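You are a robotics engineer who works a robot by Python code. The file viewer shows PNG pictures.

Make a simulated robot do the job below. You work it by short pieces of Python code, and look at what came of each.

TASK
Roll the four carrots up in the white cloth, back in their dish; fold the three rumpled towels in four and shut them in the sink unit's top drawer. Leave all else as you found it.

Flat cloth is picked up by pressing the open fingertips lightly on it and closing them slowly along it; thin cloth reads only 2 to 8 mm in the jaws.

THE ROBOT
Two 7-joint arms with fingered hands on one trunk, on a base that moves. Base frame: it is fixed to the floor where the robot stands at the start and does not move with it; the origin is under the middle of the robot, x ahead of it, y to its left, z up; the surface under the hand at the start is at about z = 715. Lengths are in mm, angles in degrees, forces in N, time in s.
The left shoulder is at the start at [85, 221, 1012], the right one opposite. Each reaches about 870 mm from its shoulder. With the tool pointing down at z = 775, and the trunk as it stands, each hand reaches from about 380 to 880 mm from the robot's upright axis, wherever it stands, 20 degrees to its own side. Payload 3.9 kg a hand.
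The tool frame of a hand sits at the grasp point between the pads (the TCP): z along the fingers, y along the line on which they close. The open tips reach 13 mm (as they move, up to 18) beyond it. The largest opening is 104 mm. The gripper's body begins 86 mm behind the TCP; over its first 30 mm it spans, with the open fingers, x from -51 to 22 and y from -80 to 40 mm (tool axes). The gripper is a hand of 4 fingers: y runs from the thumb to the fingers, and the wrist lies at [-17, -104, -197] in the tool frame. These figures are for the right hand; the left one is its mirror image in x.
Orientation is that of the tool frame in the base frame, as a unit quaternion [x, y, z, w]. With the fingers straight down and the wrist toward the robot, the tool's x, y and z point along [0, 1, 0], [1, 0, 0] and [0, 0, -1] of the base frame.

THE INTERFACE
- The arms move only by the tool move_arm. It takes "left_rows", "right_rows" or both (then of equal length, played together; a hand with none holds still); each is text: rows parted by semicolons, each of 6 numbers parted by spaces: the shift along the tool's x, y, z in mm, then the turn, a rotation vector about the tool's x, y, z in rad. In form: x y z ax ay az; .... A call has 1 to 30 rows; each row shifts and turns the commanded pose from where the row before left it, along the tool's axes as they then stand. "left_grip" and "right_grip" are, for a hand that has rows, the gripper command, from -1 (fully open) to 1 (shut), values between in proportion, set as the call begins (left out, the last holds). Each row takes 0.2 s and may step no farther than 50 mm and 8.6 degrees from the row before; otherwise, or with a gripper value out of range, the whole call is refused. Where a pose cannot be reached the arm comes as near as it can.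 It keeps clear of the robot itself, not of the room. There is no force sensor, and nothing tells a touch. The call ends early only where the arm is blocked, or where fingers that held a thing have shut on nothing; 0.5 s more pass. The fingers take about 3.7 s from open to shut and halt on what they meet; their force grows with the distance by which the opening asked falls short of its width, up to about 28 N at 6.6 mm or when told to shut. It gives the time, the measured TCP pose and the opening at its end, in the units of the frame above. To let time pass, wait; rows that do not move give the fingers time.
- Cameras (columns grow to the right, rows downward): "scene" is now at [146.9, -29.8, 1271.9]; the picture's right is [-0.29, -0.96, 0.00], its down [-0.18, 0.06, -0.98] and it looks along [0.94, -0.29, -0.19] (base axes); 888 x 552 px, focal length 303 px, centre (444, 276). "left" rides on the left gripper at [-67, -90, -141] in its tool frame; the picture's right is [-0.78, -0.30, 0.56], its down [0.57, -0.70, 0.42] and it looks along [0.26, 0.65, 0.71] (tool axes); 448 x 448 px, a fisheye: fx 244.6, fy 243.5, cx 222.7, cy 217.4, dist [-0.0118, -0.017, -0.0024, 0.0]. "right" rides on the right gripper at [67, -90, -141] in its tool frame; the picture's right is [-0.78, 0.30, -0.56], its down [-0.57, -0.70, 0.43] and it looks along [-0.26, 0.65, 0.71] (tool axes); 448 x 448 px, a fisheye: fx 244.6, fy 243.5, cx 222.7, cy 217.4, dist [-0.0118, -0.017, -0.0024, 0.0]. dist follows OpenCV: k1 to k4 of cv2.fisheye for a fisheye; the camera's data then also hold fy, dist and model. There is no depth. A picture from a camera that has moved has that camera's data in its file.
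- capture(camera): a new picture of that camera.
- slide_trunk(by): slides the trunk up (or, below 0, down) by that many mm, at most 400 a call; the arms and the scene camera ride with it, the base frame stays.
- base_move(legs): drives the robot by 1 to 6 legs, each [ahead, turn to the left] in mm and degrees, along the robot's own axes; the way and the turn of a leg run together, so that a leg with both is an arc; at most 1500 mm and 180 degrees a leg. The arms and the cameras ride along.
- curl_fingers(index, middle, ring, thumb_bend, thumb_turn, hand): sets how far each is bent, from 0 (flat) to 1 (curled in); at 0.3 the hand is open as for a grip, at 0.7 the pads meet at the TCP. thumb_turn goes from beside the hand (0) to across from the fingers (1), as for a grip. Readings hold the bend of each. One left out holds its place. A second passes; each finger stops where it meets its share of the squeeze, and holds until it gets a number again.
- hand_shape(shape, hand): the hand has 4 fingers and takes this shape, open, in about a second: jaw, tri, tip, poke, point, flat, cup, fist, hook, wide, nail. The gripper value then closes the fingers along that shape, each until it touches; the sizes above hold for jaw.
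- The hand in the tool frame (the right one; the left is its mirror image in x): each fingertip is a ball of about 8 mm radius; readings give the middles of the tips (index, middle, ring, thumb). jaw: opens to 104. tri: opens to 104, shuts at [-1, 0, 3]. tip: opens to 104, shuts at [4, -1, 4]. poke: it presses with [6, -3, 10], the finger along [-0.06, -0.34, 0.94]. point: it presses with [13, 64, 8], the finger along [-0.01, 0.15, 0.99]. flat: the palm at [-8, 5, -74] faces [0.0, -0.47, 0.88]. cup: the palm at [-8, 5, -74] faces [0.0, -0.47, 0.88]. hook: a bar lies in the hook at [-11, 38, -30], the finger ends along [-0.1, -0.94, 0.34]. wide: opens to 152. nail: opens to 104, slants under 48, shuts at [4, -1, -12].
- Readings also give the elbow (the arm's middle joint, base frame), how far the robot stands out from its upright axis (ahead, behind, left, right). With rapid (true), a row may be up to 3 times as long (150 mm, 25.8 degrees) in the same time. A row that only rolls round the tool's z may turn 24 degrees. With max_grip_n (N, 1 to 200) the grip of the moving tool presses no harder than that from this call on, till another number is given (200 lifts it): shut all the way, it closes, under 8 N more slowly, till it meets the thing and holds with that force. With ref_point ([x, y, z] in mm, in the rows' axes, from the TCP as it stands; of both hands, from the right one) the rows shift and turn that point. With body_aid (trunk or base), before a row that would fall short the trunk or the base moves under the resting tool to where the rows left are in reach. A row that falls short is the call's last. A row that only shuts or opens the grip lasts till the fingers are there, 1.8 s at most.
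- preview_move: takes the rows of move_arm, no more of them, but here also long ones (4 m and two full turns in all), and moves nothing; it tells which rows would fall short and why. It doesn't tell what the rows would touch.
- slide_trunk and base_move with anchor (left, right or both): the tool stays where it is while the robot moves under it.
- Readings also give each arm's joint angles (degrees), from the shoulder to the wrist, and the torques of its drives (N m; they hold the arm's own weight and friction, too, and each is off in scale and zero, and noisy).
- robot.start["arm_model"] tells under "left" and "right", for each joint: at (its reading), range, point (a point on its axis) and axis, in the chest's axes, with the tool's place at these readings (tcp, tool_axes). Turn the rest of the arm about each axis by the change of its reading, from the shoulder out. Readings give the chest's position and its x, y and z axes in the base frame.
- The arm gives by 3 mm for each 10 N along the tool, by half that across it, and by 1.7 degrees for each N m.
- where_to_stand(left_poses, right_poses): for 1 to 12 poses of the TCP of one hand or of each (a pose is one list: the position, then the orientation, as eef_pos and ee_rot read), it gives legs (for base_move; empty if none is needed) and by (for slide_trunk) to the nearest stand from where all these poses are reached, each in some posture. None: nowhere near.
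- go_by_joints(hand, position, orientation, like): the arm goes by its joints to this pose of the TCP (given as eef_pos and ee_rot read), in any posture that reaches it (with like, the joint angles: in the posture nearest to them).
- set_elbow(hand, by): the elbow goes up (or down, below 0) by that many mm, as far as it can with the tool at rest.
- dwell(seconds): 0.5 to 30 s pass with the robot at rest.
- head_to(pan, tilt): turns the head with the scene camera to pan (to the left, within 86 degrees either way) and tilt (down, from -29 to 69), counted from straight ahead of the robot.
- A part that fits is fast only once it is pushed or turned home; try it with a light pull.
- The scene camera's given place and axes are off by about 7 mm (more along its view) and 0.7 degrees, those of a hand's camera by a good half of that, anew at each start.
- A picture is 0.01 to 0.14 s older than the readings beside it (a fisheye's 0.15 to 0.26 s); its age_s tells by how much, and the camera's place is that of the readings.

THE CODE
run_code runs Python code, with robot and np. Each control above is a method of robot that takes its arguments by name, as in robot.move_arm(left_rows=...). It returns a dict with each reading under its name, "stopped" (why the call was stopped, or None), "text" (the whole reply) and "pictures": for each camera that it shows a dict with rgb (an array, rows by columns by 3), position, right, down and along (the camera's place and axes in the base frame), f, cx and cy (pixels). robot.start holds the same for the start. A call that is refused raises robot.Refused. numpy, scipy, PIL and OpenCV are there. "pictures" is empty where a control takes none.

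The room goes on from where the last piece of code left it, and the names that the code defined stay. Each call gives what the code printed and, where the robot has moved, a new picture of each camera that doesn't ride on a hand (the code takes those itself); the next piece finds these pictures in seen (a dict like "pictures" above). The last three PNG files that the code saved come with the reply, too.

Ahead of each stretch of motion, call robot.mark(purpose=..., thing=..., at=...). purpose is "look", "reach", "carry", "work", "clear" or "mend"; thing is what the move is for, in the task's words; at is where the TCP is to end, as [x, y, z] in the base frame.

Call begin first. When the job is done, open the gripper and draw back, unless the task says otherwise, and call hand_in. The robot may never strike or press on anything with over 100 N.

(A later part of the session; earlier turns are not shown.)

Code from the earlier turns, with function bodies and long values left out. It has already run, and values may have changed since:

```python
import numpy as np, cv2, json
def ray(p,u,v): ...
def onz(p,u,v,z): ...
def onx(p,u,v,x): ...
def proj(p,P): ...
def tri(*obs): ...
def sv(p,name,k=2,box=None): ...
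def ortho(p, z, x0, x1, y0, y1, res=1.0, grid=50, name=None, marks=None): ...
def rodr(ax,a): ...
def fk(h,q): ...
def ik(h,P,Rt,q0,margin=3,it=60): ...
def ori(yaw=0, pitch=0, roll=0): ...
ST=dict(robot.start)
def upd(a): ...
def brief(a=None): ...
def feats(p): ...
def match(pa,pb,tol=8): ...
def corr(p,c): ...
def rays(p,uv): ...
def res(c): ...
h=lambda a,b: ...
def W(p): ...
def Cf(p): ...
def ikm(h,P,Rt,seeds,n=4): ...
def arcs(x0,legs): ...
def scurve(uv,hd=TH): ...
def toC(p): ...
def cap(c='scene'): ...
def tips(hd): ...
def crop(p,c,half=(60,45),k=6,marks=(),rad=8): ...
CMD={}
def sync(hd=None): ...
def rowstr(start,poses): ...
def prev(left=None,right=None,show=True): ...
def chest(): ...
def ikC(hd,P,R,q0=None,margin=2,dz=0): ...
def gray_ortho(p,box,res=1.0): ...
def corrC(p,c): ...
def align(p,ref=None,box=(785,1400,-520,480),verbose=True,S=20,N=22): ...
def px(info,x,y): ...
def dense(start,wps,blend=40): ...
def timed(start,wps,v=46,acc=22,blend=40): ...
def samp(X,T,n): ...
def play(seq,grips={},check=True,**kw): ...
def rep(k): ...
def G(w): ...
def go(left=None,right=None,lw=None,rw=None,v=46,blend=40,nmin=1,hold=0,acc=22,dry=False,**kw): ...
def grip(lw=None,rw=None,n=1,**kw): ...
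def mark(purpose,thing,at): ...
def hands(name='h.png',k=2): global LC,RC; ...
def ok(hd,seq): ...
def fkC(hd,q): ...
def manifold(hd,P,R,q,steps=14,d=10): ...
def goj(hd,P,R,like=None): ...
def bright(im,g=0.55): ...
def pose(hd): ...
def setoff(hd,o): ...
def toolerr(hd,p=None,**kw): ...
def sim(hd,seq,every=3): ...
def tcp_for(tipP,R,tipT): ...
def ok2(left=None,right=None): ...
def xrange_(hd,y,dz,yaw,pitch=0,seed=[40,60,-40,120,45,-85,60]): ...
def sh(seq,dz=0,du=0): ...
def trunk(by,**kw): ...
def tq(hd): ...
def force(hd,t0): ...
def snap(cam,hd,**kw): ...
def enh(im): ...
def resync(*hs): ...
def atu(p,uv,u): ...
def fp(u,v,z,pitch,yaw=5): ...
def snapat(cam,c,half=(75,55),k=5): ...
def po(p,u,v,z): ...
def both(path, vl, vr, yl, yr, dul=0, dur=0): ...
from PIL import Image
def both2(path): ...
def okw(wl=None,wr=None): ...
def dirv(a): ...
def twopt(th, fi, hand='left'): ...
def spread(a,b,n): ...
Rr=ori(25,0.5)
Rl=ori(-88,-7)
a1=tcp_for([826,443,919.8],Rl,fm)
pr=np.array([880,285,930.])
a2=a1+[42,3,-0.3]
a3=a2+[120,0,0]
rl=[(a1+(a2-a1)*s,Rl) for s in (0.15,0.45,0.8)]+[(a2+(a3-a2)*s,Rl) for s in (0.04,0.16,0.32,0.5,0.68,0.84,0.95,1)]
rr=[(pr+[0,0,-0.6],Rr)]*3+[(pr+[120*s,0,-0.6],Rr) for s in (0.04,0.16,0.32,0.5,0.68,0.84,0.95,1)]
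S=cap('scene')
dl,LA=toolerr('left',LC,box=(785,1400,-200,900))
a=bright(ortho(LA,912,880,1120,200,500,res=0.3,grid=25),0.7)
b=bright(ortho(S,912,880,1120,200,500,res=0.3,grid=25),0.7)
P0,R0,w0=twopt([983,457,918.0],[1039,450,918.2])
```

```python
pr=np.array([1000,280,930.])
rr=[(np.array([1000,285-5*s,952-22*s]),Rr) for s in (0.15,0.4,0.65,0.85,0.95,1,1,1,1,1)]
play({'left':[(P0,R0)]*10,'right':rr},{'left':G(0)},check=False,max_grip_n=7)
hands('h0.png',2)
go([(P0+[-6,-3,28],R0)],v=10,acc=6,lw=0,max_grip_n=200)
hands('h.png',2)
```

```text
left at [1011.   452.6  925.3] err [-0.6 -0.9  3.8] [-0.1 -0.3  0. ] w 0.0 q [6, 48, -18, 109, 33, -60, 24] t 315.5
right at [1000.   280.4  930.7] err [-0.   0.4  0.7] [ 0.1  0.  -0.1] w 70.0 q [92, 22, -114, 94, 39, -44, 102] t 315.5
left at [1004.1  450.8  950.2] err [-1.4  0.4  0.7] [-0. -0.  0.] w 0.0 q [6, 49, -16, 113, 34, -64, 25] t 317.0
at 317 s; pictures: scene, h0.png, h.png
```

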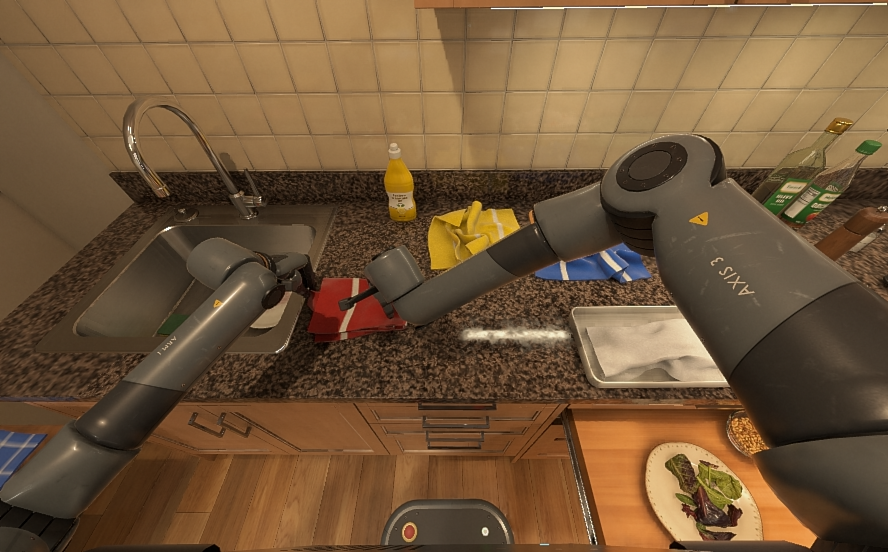

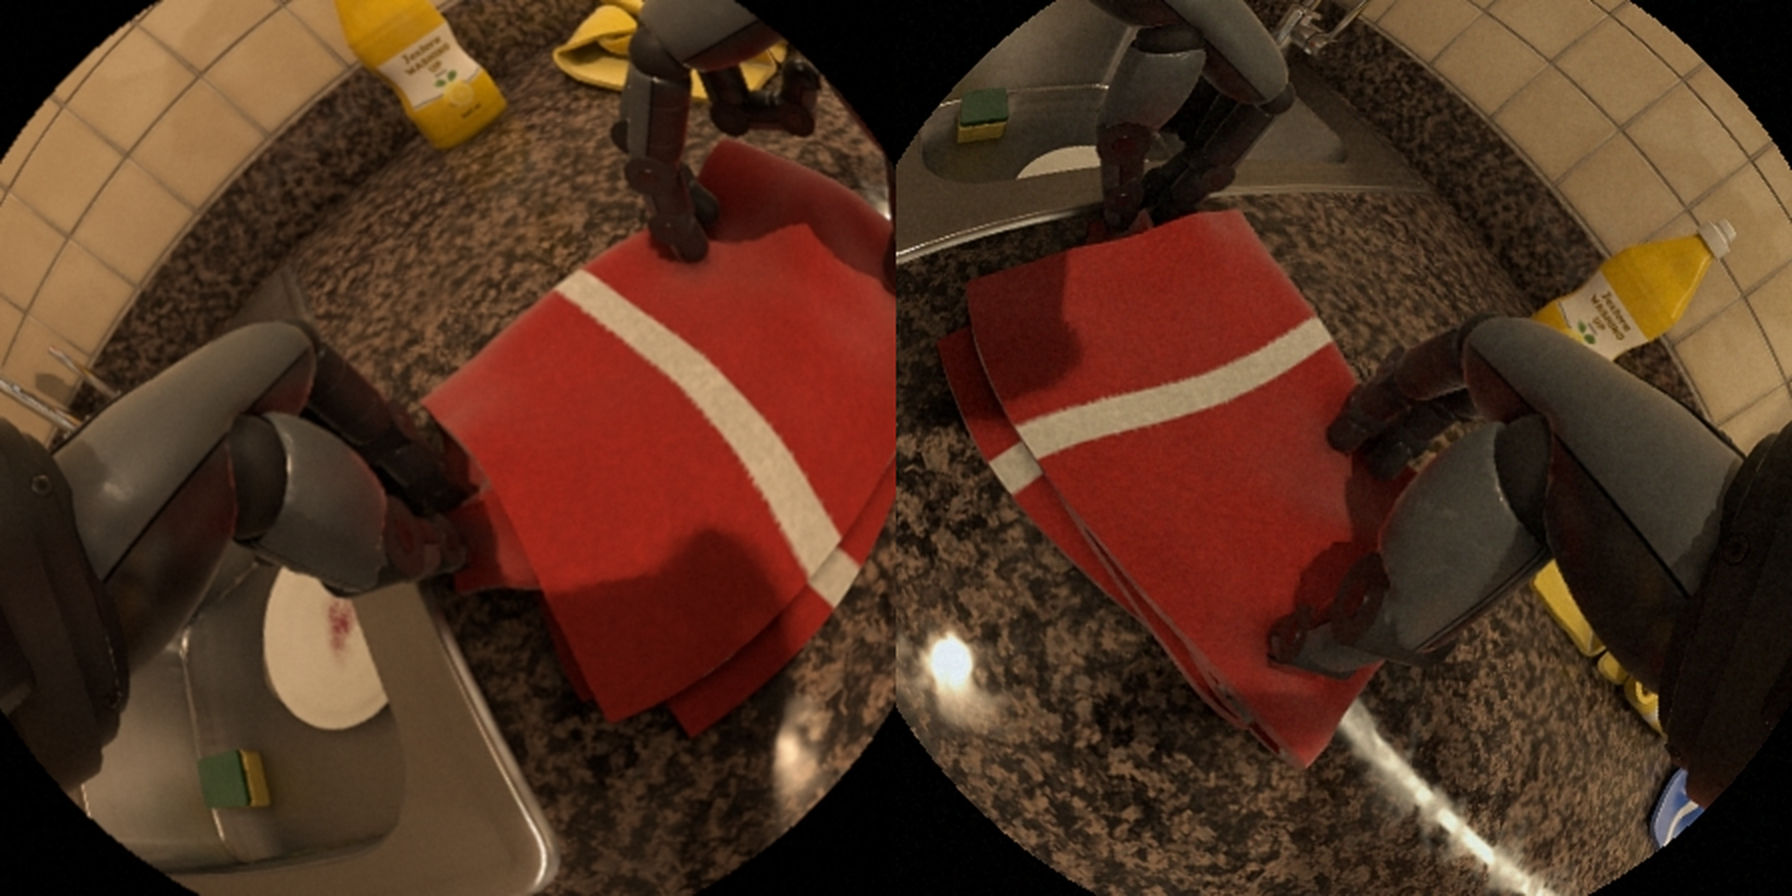

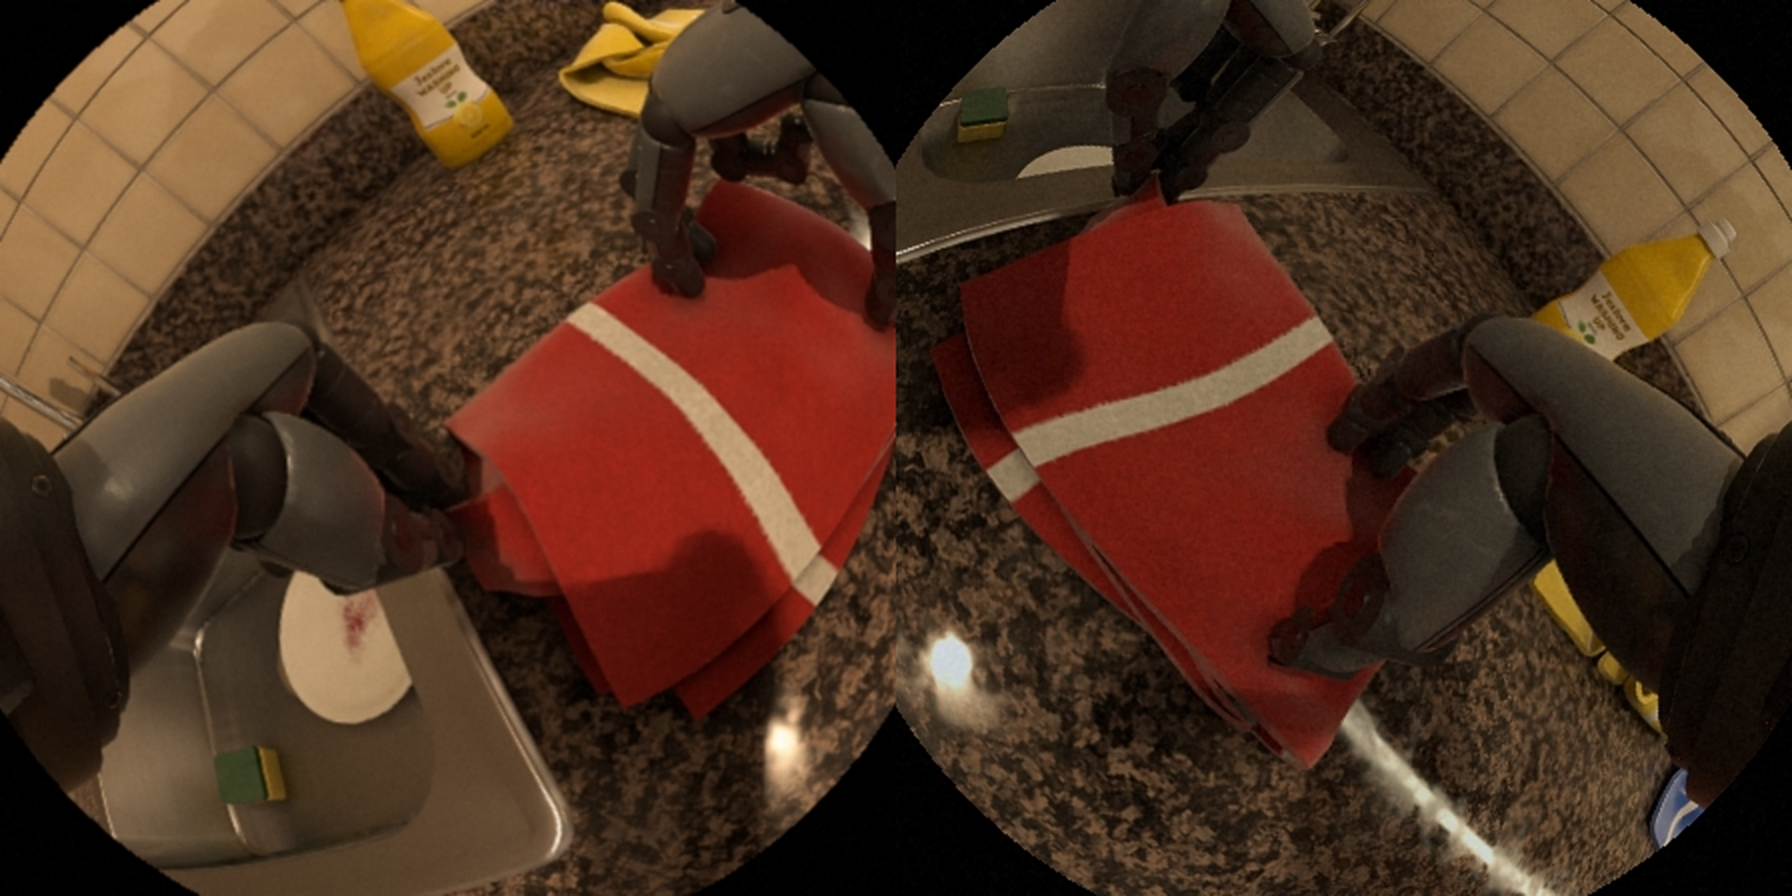

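```python
go([([996,436,980],ori(-5,0)),([968,428,975],ori(4,0)),([967,434,955],ori(5,0),0.6)],v=18,acc=10,blend=15)
S=cap('scene'); hands('h.png',2)
```

```text
left at [965.9 433.8 955.3] err [-1.1 -0.2  0.3] [0.  0.  0.1] w 0.0 q [0, 46, -18, 122, 21, -72, 41] t 319.0
at 319 s; pictures: scene, h.png
```

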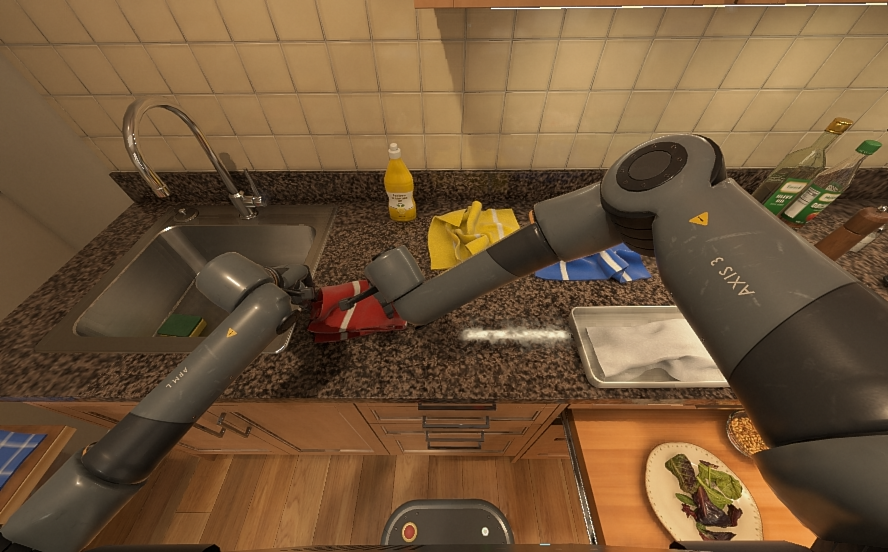

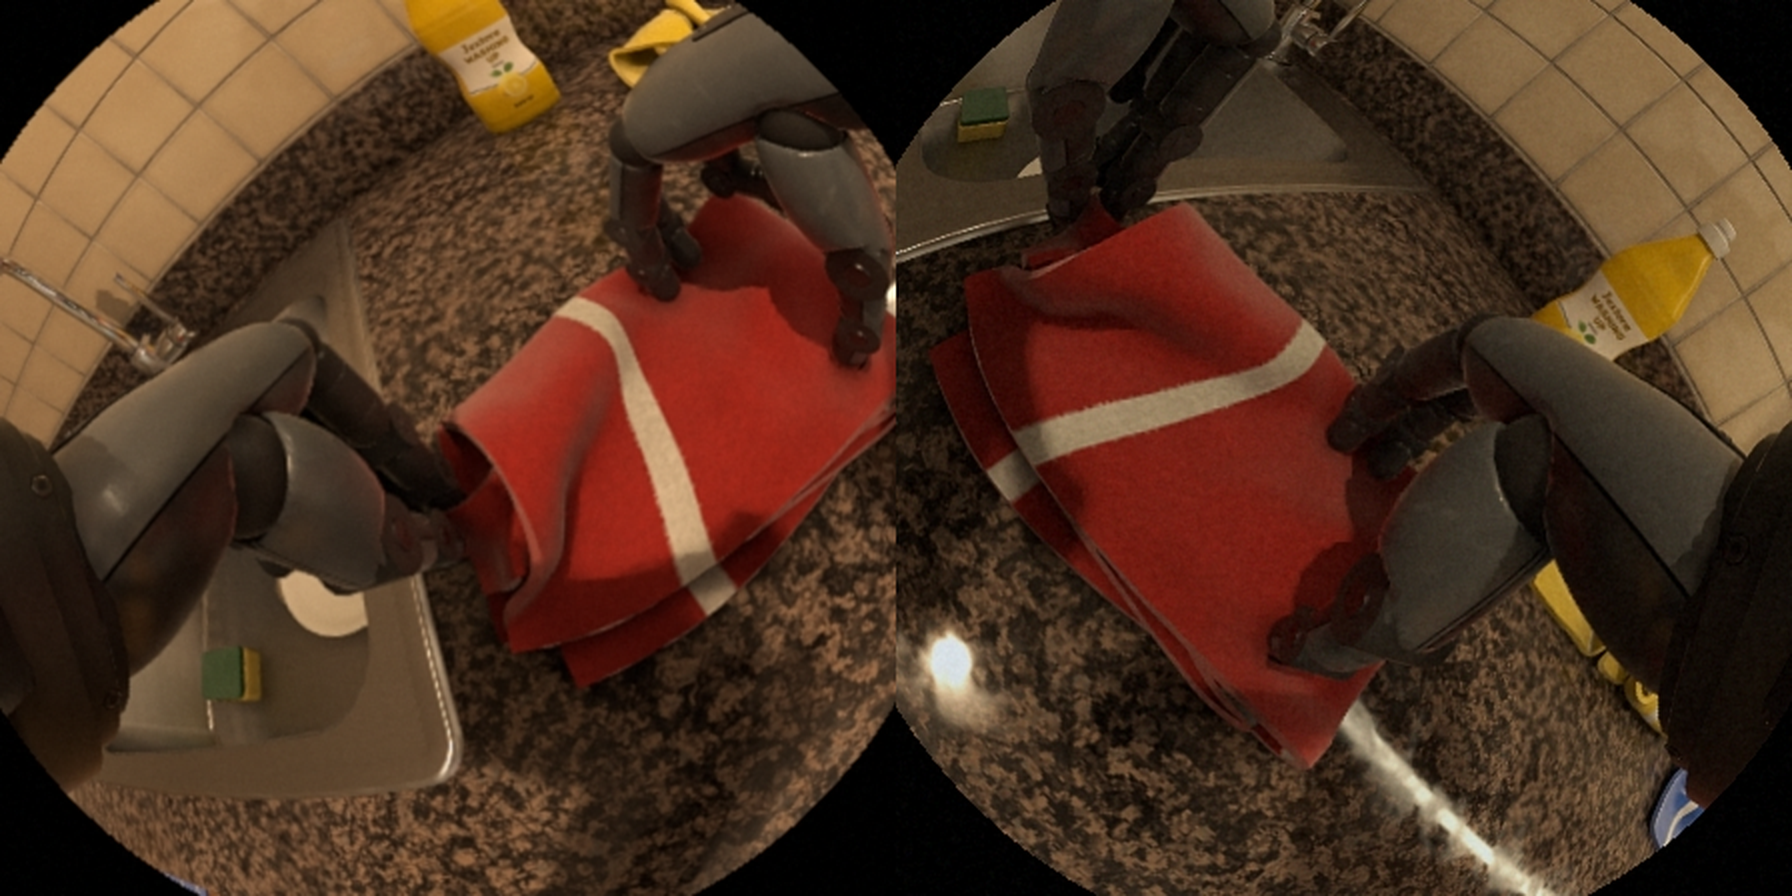

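```python
dl,LA=toolerr('left',LC,box=(785,1400,-200,900)); dr,RA=toolerr('right',RC)
print('arch top edge',tri((LA,*h(505,487)),(RA,*h(1095-896,247))))
print('fold end',tri((LA,*h(452,415)),(RA,*h(1185-896,207))))
print('outer corner',tri((LA,*h(513,651)),(RA,*h(967-896,276))))
print('inner corner?',tri((LA,*h(487,592)),(RA,*h(1025-896,255))))
print('stripe far',tri((LA,*h(565,305)),(RA,*h(1315-896,333))))
FR0=np.array([0,8,3.5])
Rp=ori(80,33)
q0=tcp_for([962,388,932],Rp,FR0); q1=tcp_for([1062,388,931],Rp,FR0)
wr=[([995,282,965],Rr,0.6),([965,340,975],ori(70,25)),(q0+[0,-4,14],Rp),(q0,Rp,0.5),(q1,Rp,0.5)]
seq=go(None,wr,dry=True,v=36,acc=16,blend=15); sim('right',seq['right'])
```

```text
n 164 med 0.04 c [-0.37  0.57  0.1  -6.66  0.51 -2.44]
left camera says TCP shift [-8.2 -0.3 -3.8] OFF [-9.3  0.8 -2.5]
n 79 med 0.05 c [ 0.34 -0.75  0.3   2.27  2.06 -1.02]
right camera says TCP shift [4.2 3.5 0.3] OFF [ 2.8  2.5 -0.3]
arch top edge (array([964.1, 404.4, 958.5]), [3.2, 3.2])
fold end (array([1004.2,  413.8,  961.5]), [1.3, 1.3])
outer corner (array([921.8, 432.7, 929. ]), [0.9, 0.9])
inner corner? (array([949. , 437.1, 926.5]), [0.8, 0.8])
stripe far (array([1048. ,  353.9,  937. ]), [0.1, 0.1])
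20 rows: ['every row is in reach', 'right fingertips at the last pose, as now bent (base frame): [[1089.0, 314.0, 949.0], [1110.0, 308.0, 949.0], [1109.0, 232.0, 971.0], [1080.0, 240.0, 903.0]]']
right [999. 281. 940.] [  94   22 -114   96   40  -45  102] 0.2 elb [ 838.  -73. 1320.]
right [989. 294. 967.] [  94   27 -113  100   31  -40  101] 0.0 elb [ 837.  -93. 1328.]
right [978. 314. 971.] [  86   30 -109   98    9  -27  100] 0.0 elb [ 834. -121. 1294.]
right [968. 334. 974.] [  74   32 -100   91  -10  -12   95] 0.1 elb [ 822. -144. 1240.]
right [961. 373. 946.] [ 55  21 -83  74 -22  10  79] 0.1 elb [ 784. -120. 1142.]
right [999. 380. 930.] [ 55  14 -80  59 -19  19  74] 0.0 elb [ 781.  -85. 1134.]
right [1050.  380.  930.] [ 59   6 -80  39 -14  30  71] 0.2 elb [ 785.  -38. 1145.]
right [1061.  380.  930.] [ 60   3 -80  33 -12  33  70] 0.2 elb [ 784.  -23. 1148.]
at 319 s; pictures: scene
```

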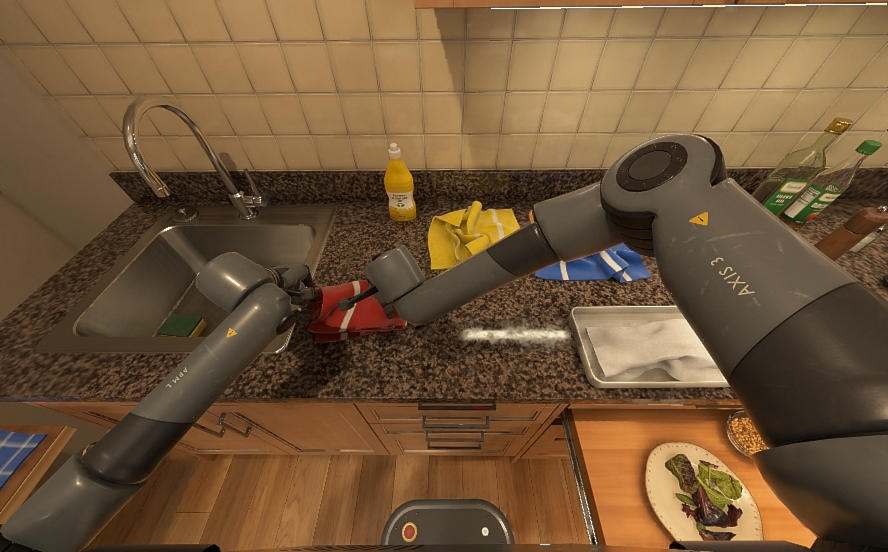

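```python
setoff('right',(4,3.3,0.2))
Rp=ori(80,24); FRm=np.array([-2,8,3.5])
q0=tcp_for([934,394,936],Rp,FRm); q1=tcp_for([1062,394,932],Rp,FRm)
wl=[([969,437,938],ori(5,0,-35))]
wr=[([995,284,968],Rr,0.6),([945,335,985],ori(70,20)),(q0+[0,-4,18],Rp),(q0,Rp,0.4)]
seq=go(wl,wr,dry=True,v=36,acc=16,blend=15); sim('left',seq['left'],5); print(okw(wl,wr+[(q1,Rp)]))
go(wl,wr,v=36,acc=16,blend=15,rw=4)
S=cap('scene'); hands('h.png',2); print(tips('right').round())
```

```text
14 rows: ['every row is in reach', 'left fingertips at the last pose, as now bent (base frame): [[1021.0, 332.0, 941.0], [1012.0, 348.0, 933.0], [1010.0, 402.0, 976.0], [1008.0, 339.0, 938.0]]']
left [967. 434. 955.] [  0  46 -17 122  22 -72  41] 0.1 elb [ 549.  564. 1087.]
left [968. 435. 948.] [ -4  45 -10 120  35 -63  37] 0.0 elb [ 529.  562. 1083.]
left [969. 437. 940.] [ -7  43  -2 115  55 -55  29] 0.0 elb [ 513.  557. 1079.]
left [969. 437. 938.] [ -8  42  -1 113  60 -53  26] 0.1 elb [ 511.  555. 1077.]
Traceback (most recent call last):
  File "code138", line 6, in <module>
    seq=go(wl,wr,dry=True,v=36,acc=16,blend=15); sim('left',seq['left'],5); print(okw(wl,wr+[(q1,Rp)]))
                                                                                  ~~~^^^^^^^^^^^^^^^^^
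  File "code91", line 1, in okw
    def okw(wl=None,wr=None): return ok2([(np.array(w[0],float),w[1]) for w in wl] if wl else None,[(np.array(w[0],float),w[1]) for w in wr] if wr else None)
                                     ~~~^^^^^^^^^^^^^^^^^^^^^^^^^^^^^^^^^^^^^^^^^^^^^^^^^^^^^^^^^^^^^^^^^^^^^^^^^^^^^^^^^^^^^^^^^^^^^^^^^^^^^^^^^^^^^^^^^^^^^
  File "code37", line 3, in ok2
    t=prev(left,right,show=False); return 'OK' if 'every row is in reach' in t else [l[:170] for l in t.split('\n') if 'short' in l]
  File "code14", line 17, in prev
    t=robot.preview_move(**kw)['text']
      ~~~~~~~~~~~~~~~~~~^^^^^^
Refused: give rows for one hand, or as many for the one as for the other
at 319 s; pictures: scene
```

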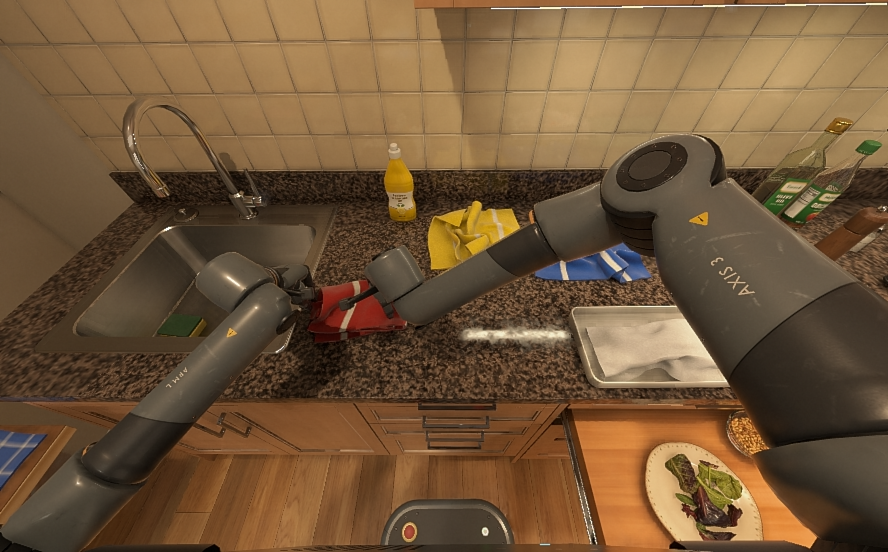

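```python
go(wl,[([997,282,962],Rr,0.7),([970,305,990],ori(48,10))],v=36,acc=16,blend=15)
go(None,[([940,345,985],ori(75,20)),(q0+[0,-4,18],Rp),(q0,Rp,0.35)],v=26,acc=14,blend=15,rw=4,nmin=12)
S=cap('scene'); hands('h.png',2); print(tips('right').round())
```

```text
left at [968.8 436.8 937.7] err [-0.2 -0.2 -0.3] [0.2 0.2 0.1] w 0.0 q [-8, 43, -2, 113, 60, -52, 26] t 321.5
right at [970.4 305.5 989.1] err [ 0.4  0.5 -0.9] [-0.1 -0.2 -0.1] w 70.4 q [93, 31, -112, 104, 20, -32, 96] t 321.5
right at [929.8 386.4 934.7] err [-0.7  0.7 -1.2] [-0.1 -0.1  0.3] w 4.8 q [68, 21, -98, 80, -3, 0, 75] t 324.4
[[924. 397. 934.]
 [942. 393. 935.]
 [955. 354. 981.]
 [929. 378. 928.]]
at 324 s; pictures: scene, h.png
```

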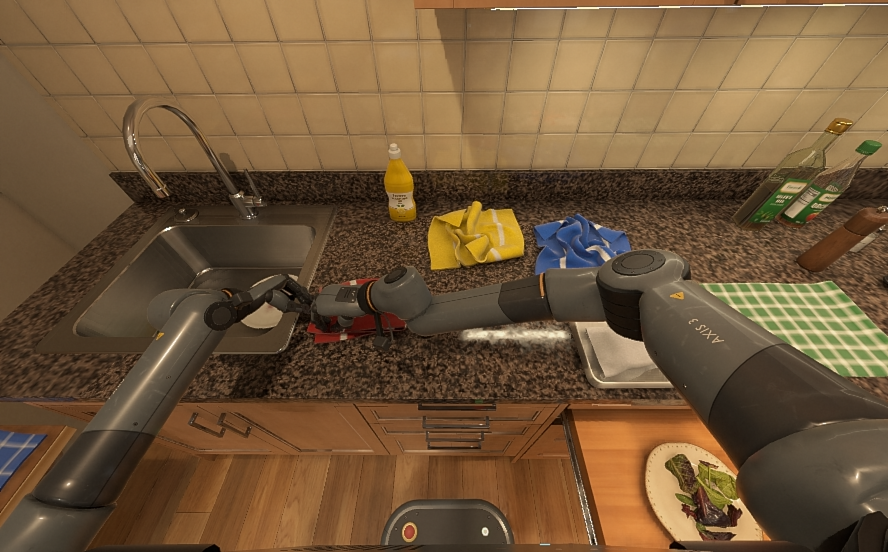

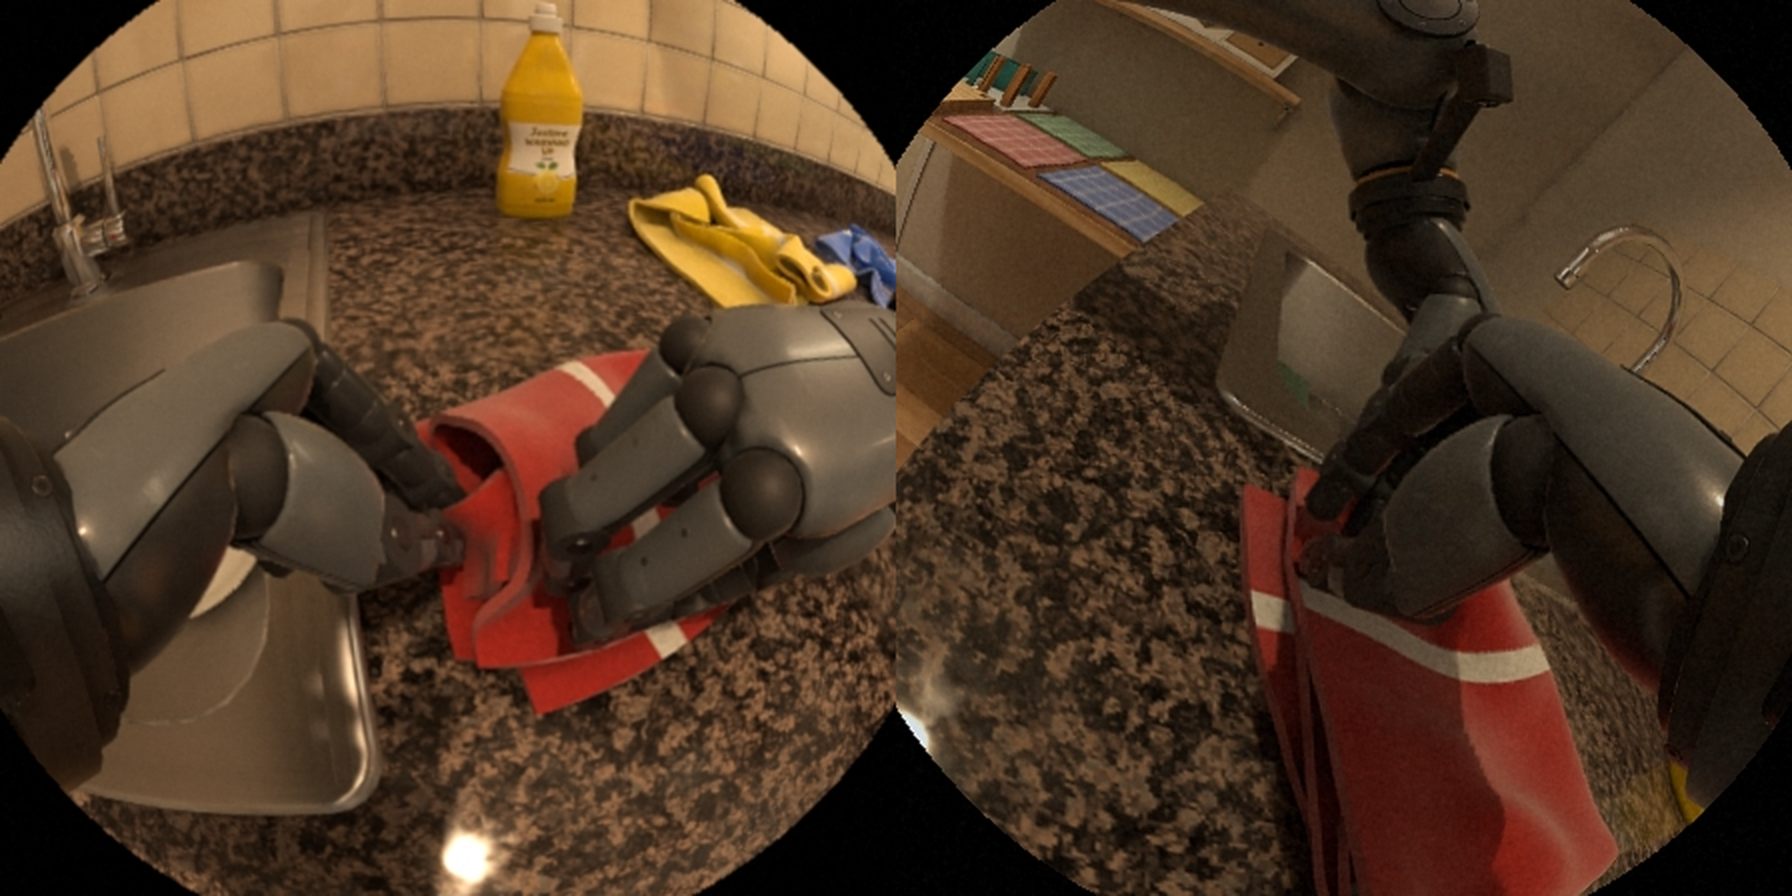

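```python
p=CMD['right'][0]
go(None,[(p+[10,1,4],Rp),(p+[65,2,5],Rp)],v=12,acc=8,blend=5)
hands('h.png',2)
```

```text
right at [995.2 388.6 940.5] err [-0.3  0.8 -0.4] [-0.  -0.2  0.2] w 2.8 q [72, 16, -99, 65, 2, 11, 75] t 326.3
at 326 s; pictures: scene, h.png
```

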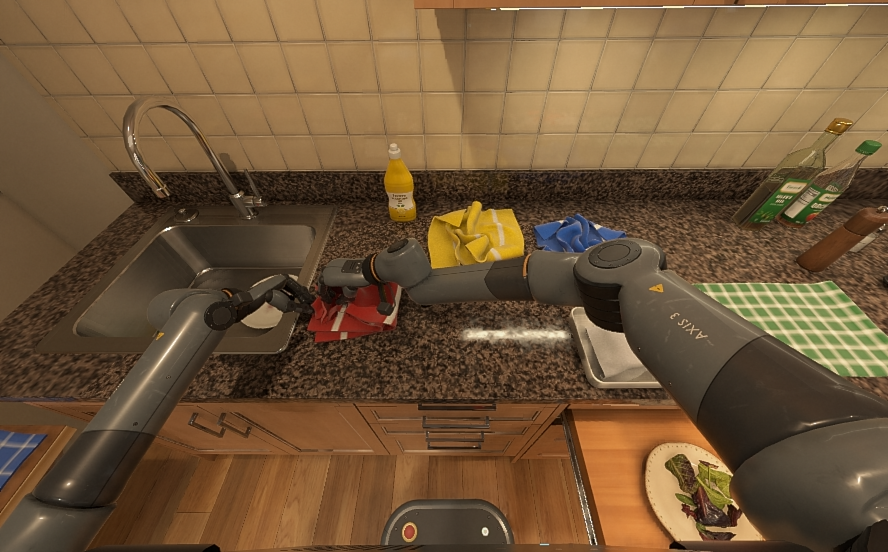

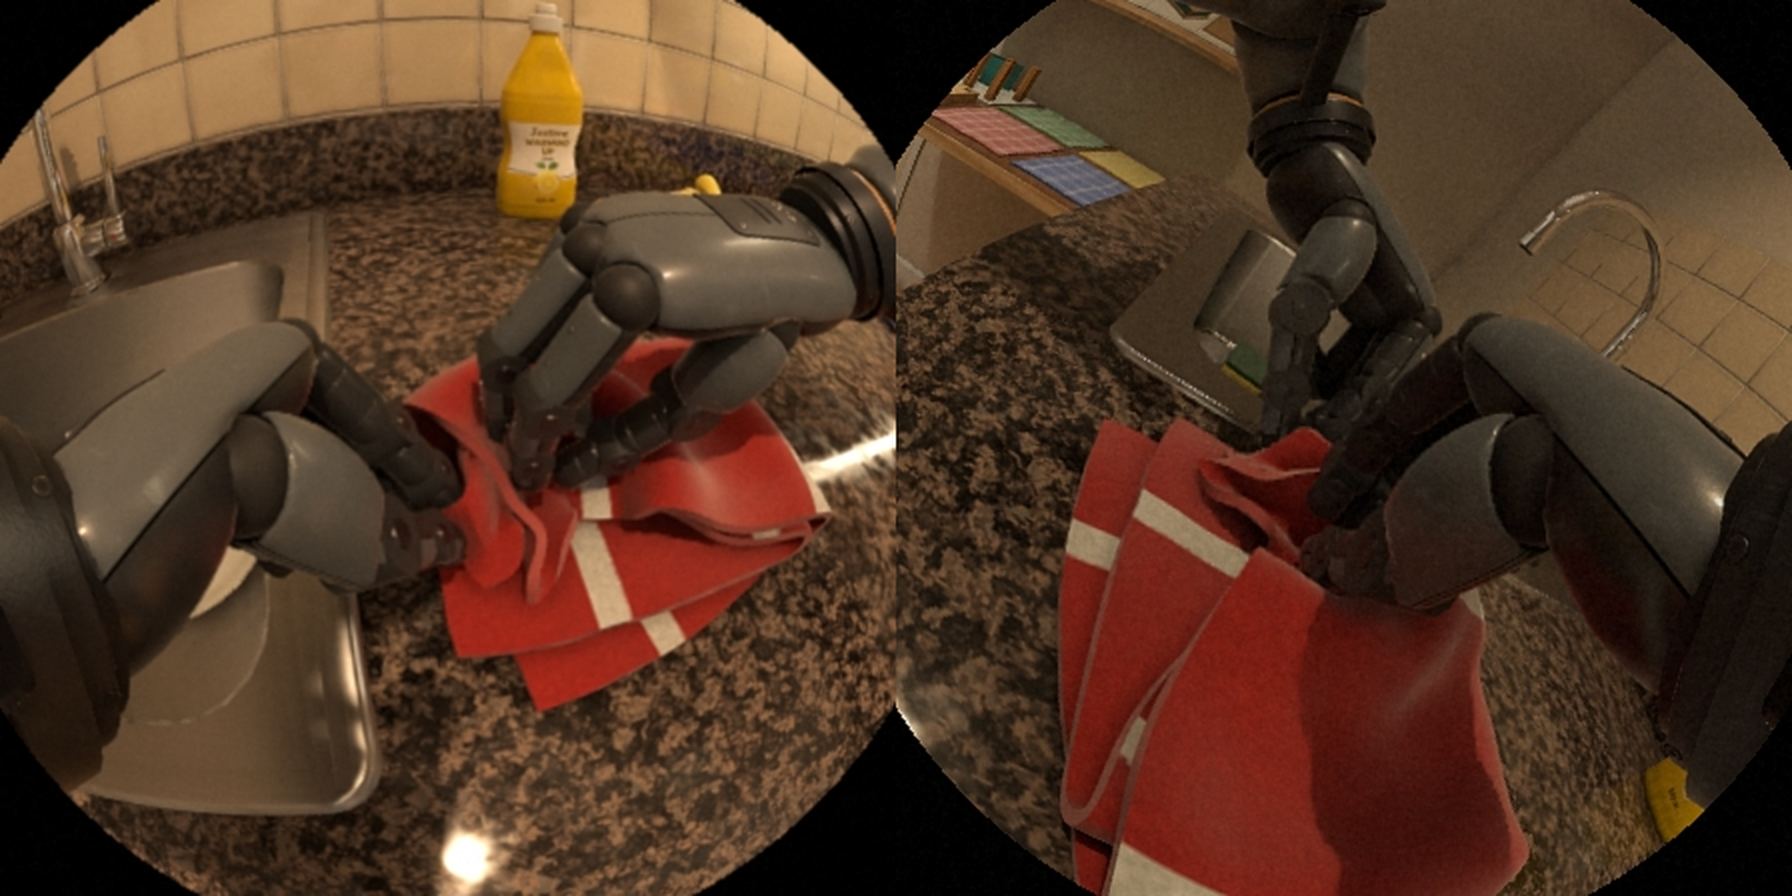

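```python
S=cap('scene')
a=Image.fromarray(bright(LC['rgb'],0.6)).crop((190,160,420,370)).resize((1012,924),Image.LANCZOS)
b=Image.fromarray(bright(RC['rgb'],0.55)).crop((70,190,300,448)).resize((824,924),Image.LANCZOS)
Image.fromarray(np.hstack([np.array(a),np.array(b)])).save('b.png')
Image.fromarray(bright(crop(S,[980,350,920],half=(65,45),k=11)[0],0.6)).save('a.png')
```

```text
at 326 s; pictures: b.png, a.png
```

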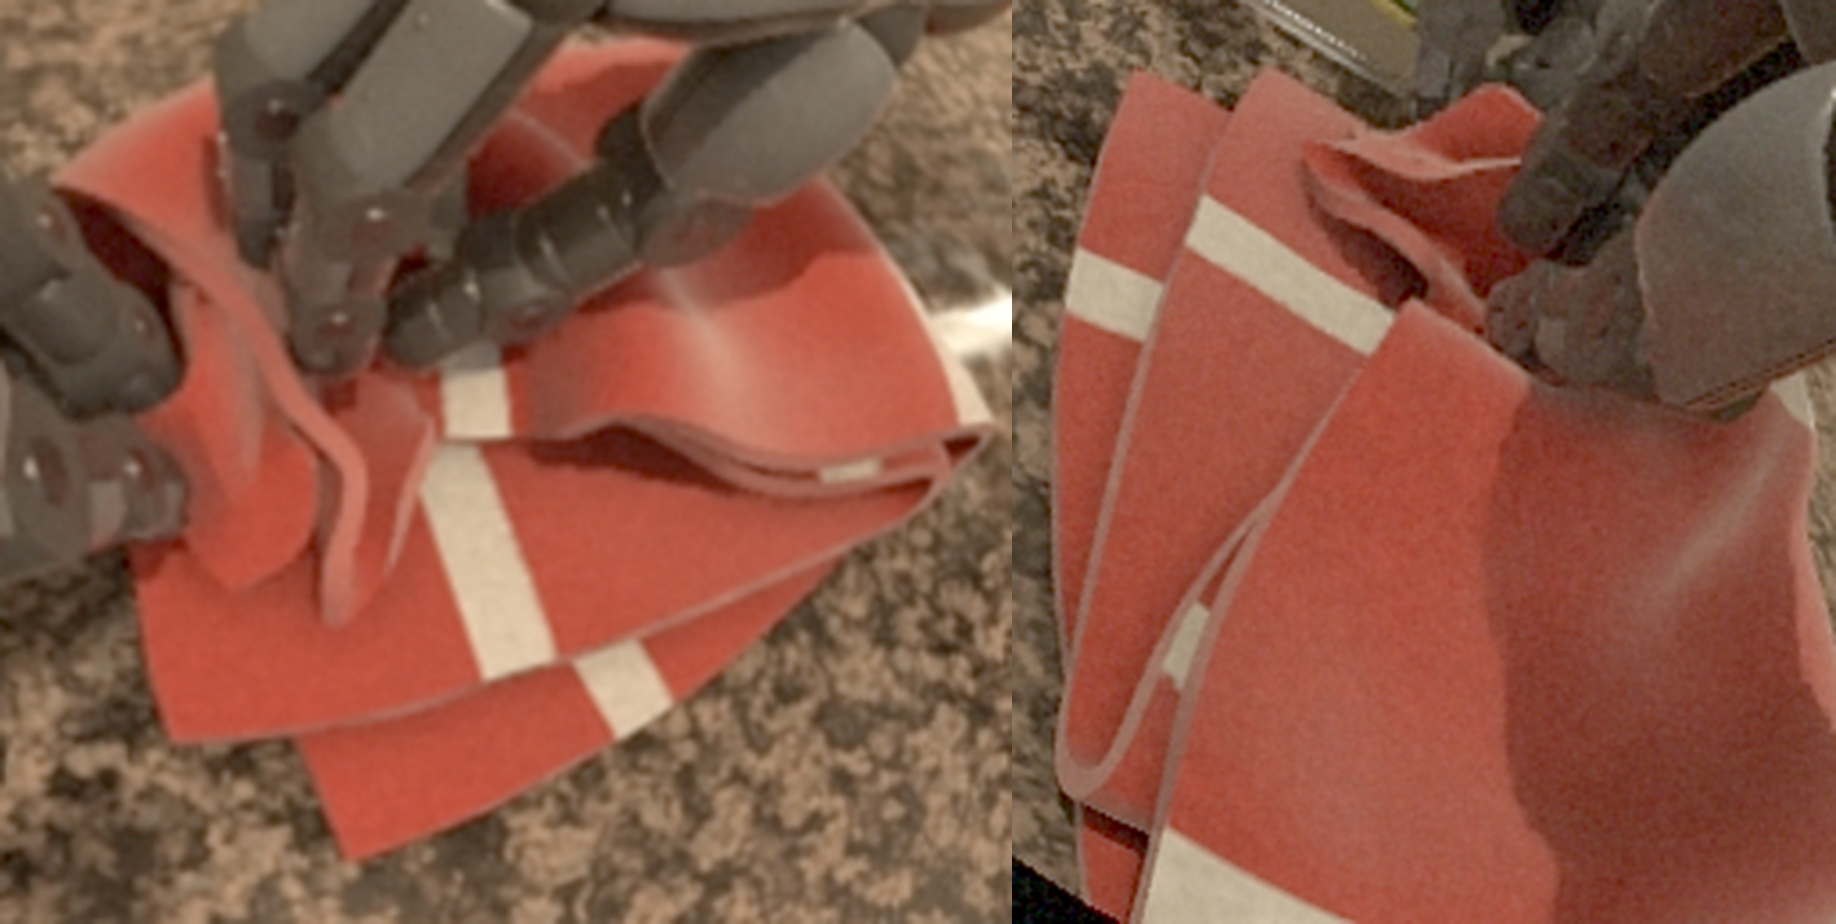

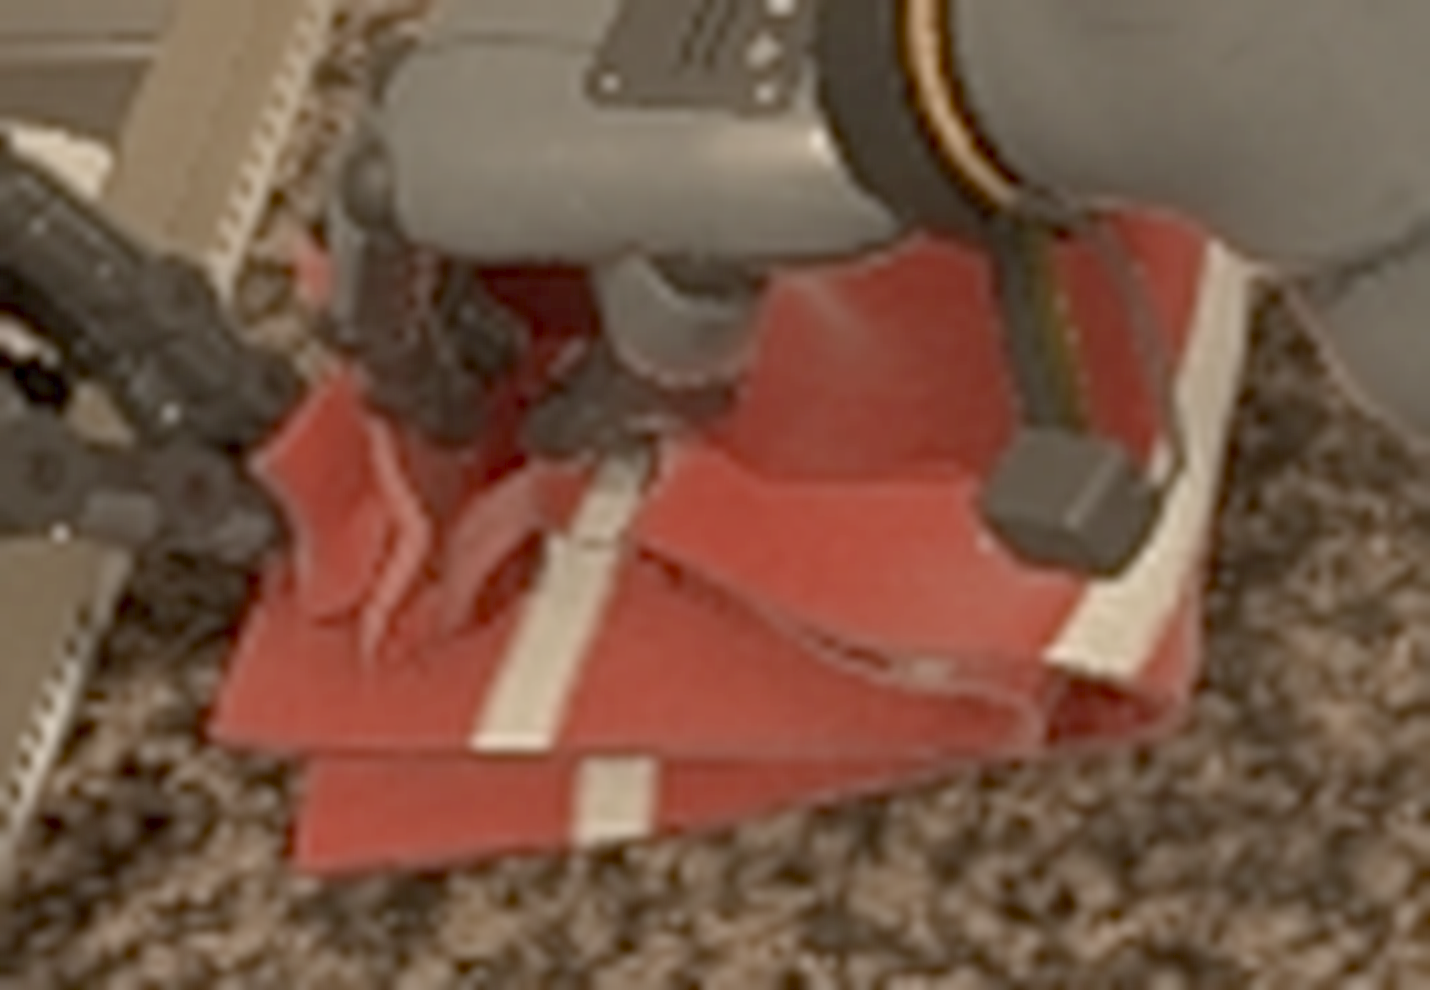

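```python
im,info=crop(S,[980,350,920],half=(65,45),k=11)
L=lambda x,y:(LC,190+x/4.4,160+y/4.4); R=lambda x,y:(RC,70+(x-1012)/3.582,190+y/3.582); Sx=lambda x,y:(S,*px(info,x,y))
print('fold end',tri(L(58,185),Sx(300,245)))
print('outer corner',tri(L(330,618),Sx(370,665),R(1305,150)))
print('outer edge mid',tri(L(350,470),Sx(422,535),R(1440,170)))
print('inner corner',tri(L(238,585),Sx(310,612),R(1345,140)))
print('stripe near',tri(L(475,435),Sx(590,540)))
```

```text
fold end (array([1028.2,  441. ,  953.1]), [3.5, 3.5])
outer corner (array([944.2, 411.5, 919.9]), [6.4, 1.9, 5.1])
outer edge mid (array([965.8, 403.5, 936.2]), [4.2, 2.4, 1.9])
inner corner (array([954.9, 425.7, 919.5]), [6.1, 2.6, 6.6])
stripe near (array([974. , 374. , 924.3]), [3.6, 3.6])
at 326 s; pictures: none, as the robot has not moved
```

```python
p=CMD['right'][0]
wr=[(p+[-12,-4,22],Rp,0.5),([975,330,1000],ori(65,12)),([985,255,1010],ori(40,3))]
wl=[([969,438,940],ori(5,0,-33),0.3),([965,440,968],ori(3,0,-20))]
go(wl,wr,v=26,acc=14,blend=15)
S=cap('scene'); hands('h.png',2)
```

```text
left at [965.  440.5 967.7] err [ 0.   0.5 -0.3] [-0.   0.  -0.1] w 0.0 q [-6, 48, -5, 121, 47, -60, 34] t 329.4
right at [ 985.3  255.6 1009.7] err [ 0.3  0.6 -0.3] [ 0.1 -0.1  0.1] w 6.9 q [112, 31, -126, 108, 31, -25, 109] t 329.4
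at 329 s; pictures: scene, h.png
```

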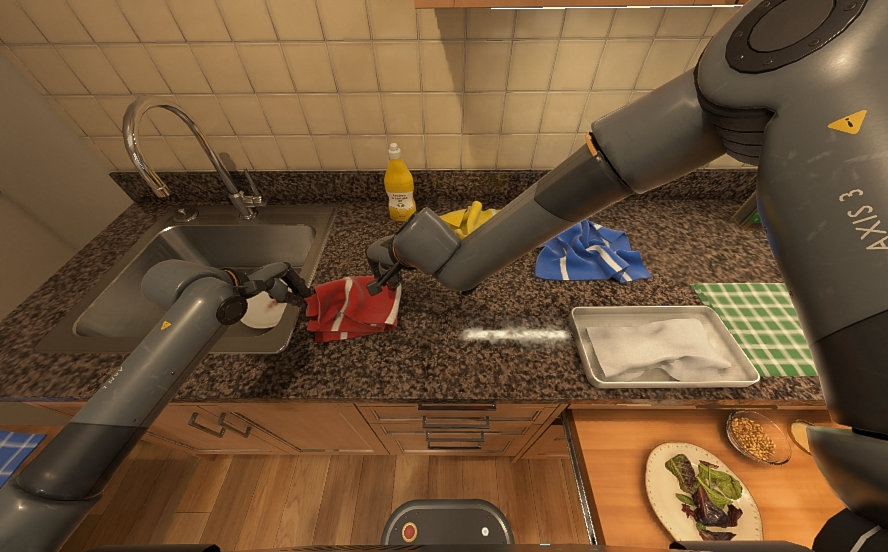

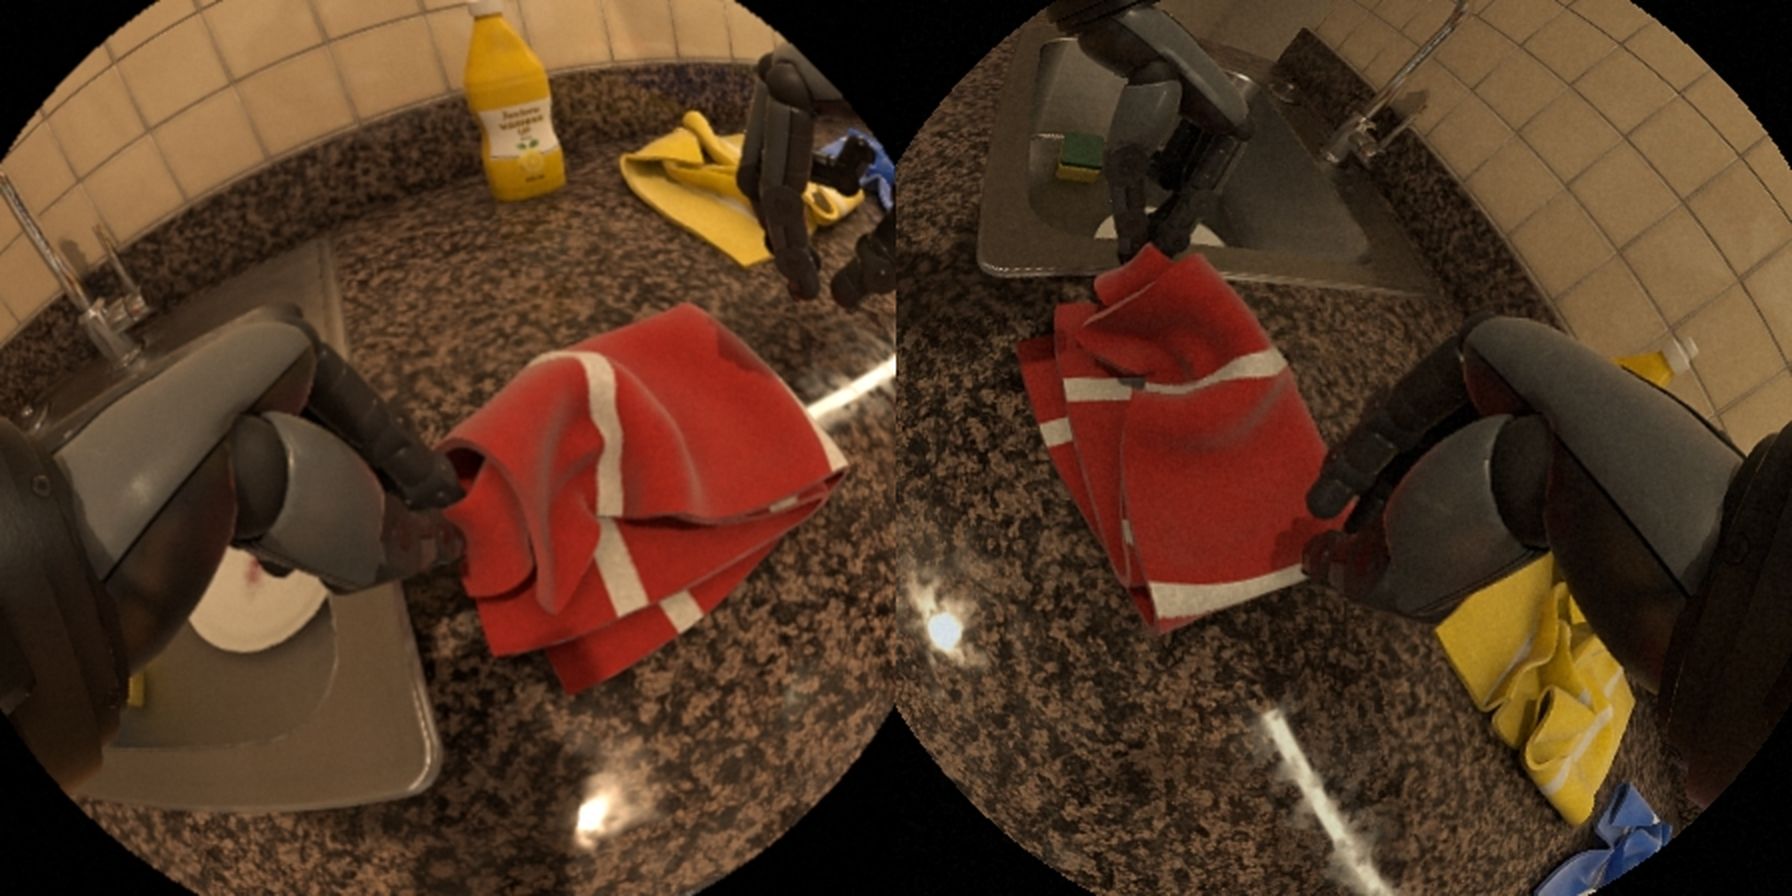

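```python
Rr=ori(15,0.5); pr=np.array([1008,262,930.])
go(None,[(pr+[-3,-2,35],Rr),(pr,Rr,0.25)],v=26,acc=14,blend=15,rw=70,nmin=13)
go([([955,443,985],ori(2,0,-20)),([958,453,962],ori(2,0,-20),0.6)],v=14,acc=8,blend=10)
S=cap('scene'); hands('h.png',2)
```

```text
right at [1008.1  262.8  930.4] err [0.1 0.8 0.4] [ 0.  -0.3 -0. ] w 71.5 q [105, 16, -127, 95, 44, -40, 122] t 332.4
left at [957.4 452.7 961.8] err [-0.6 -0.3 -0.2] [-0.1 -0.1 -0. ] w 0.0 q [-8, 49, -3, 120, 50, -59, 30] t 333.9
at 334 s; pictures: scene, h.png
```

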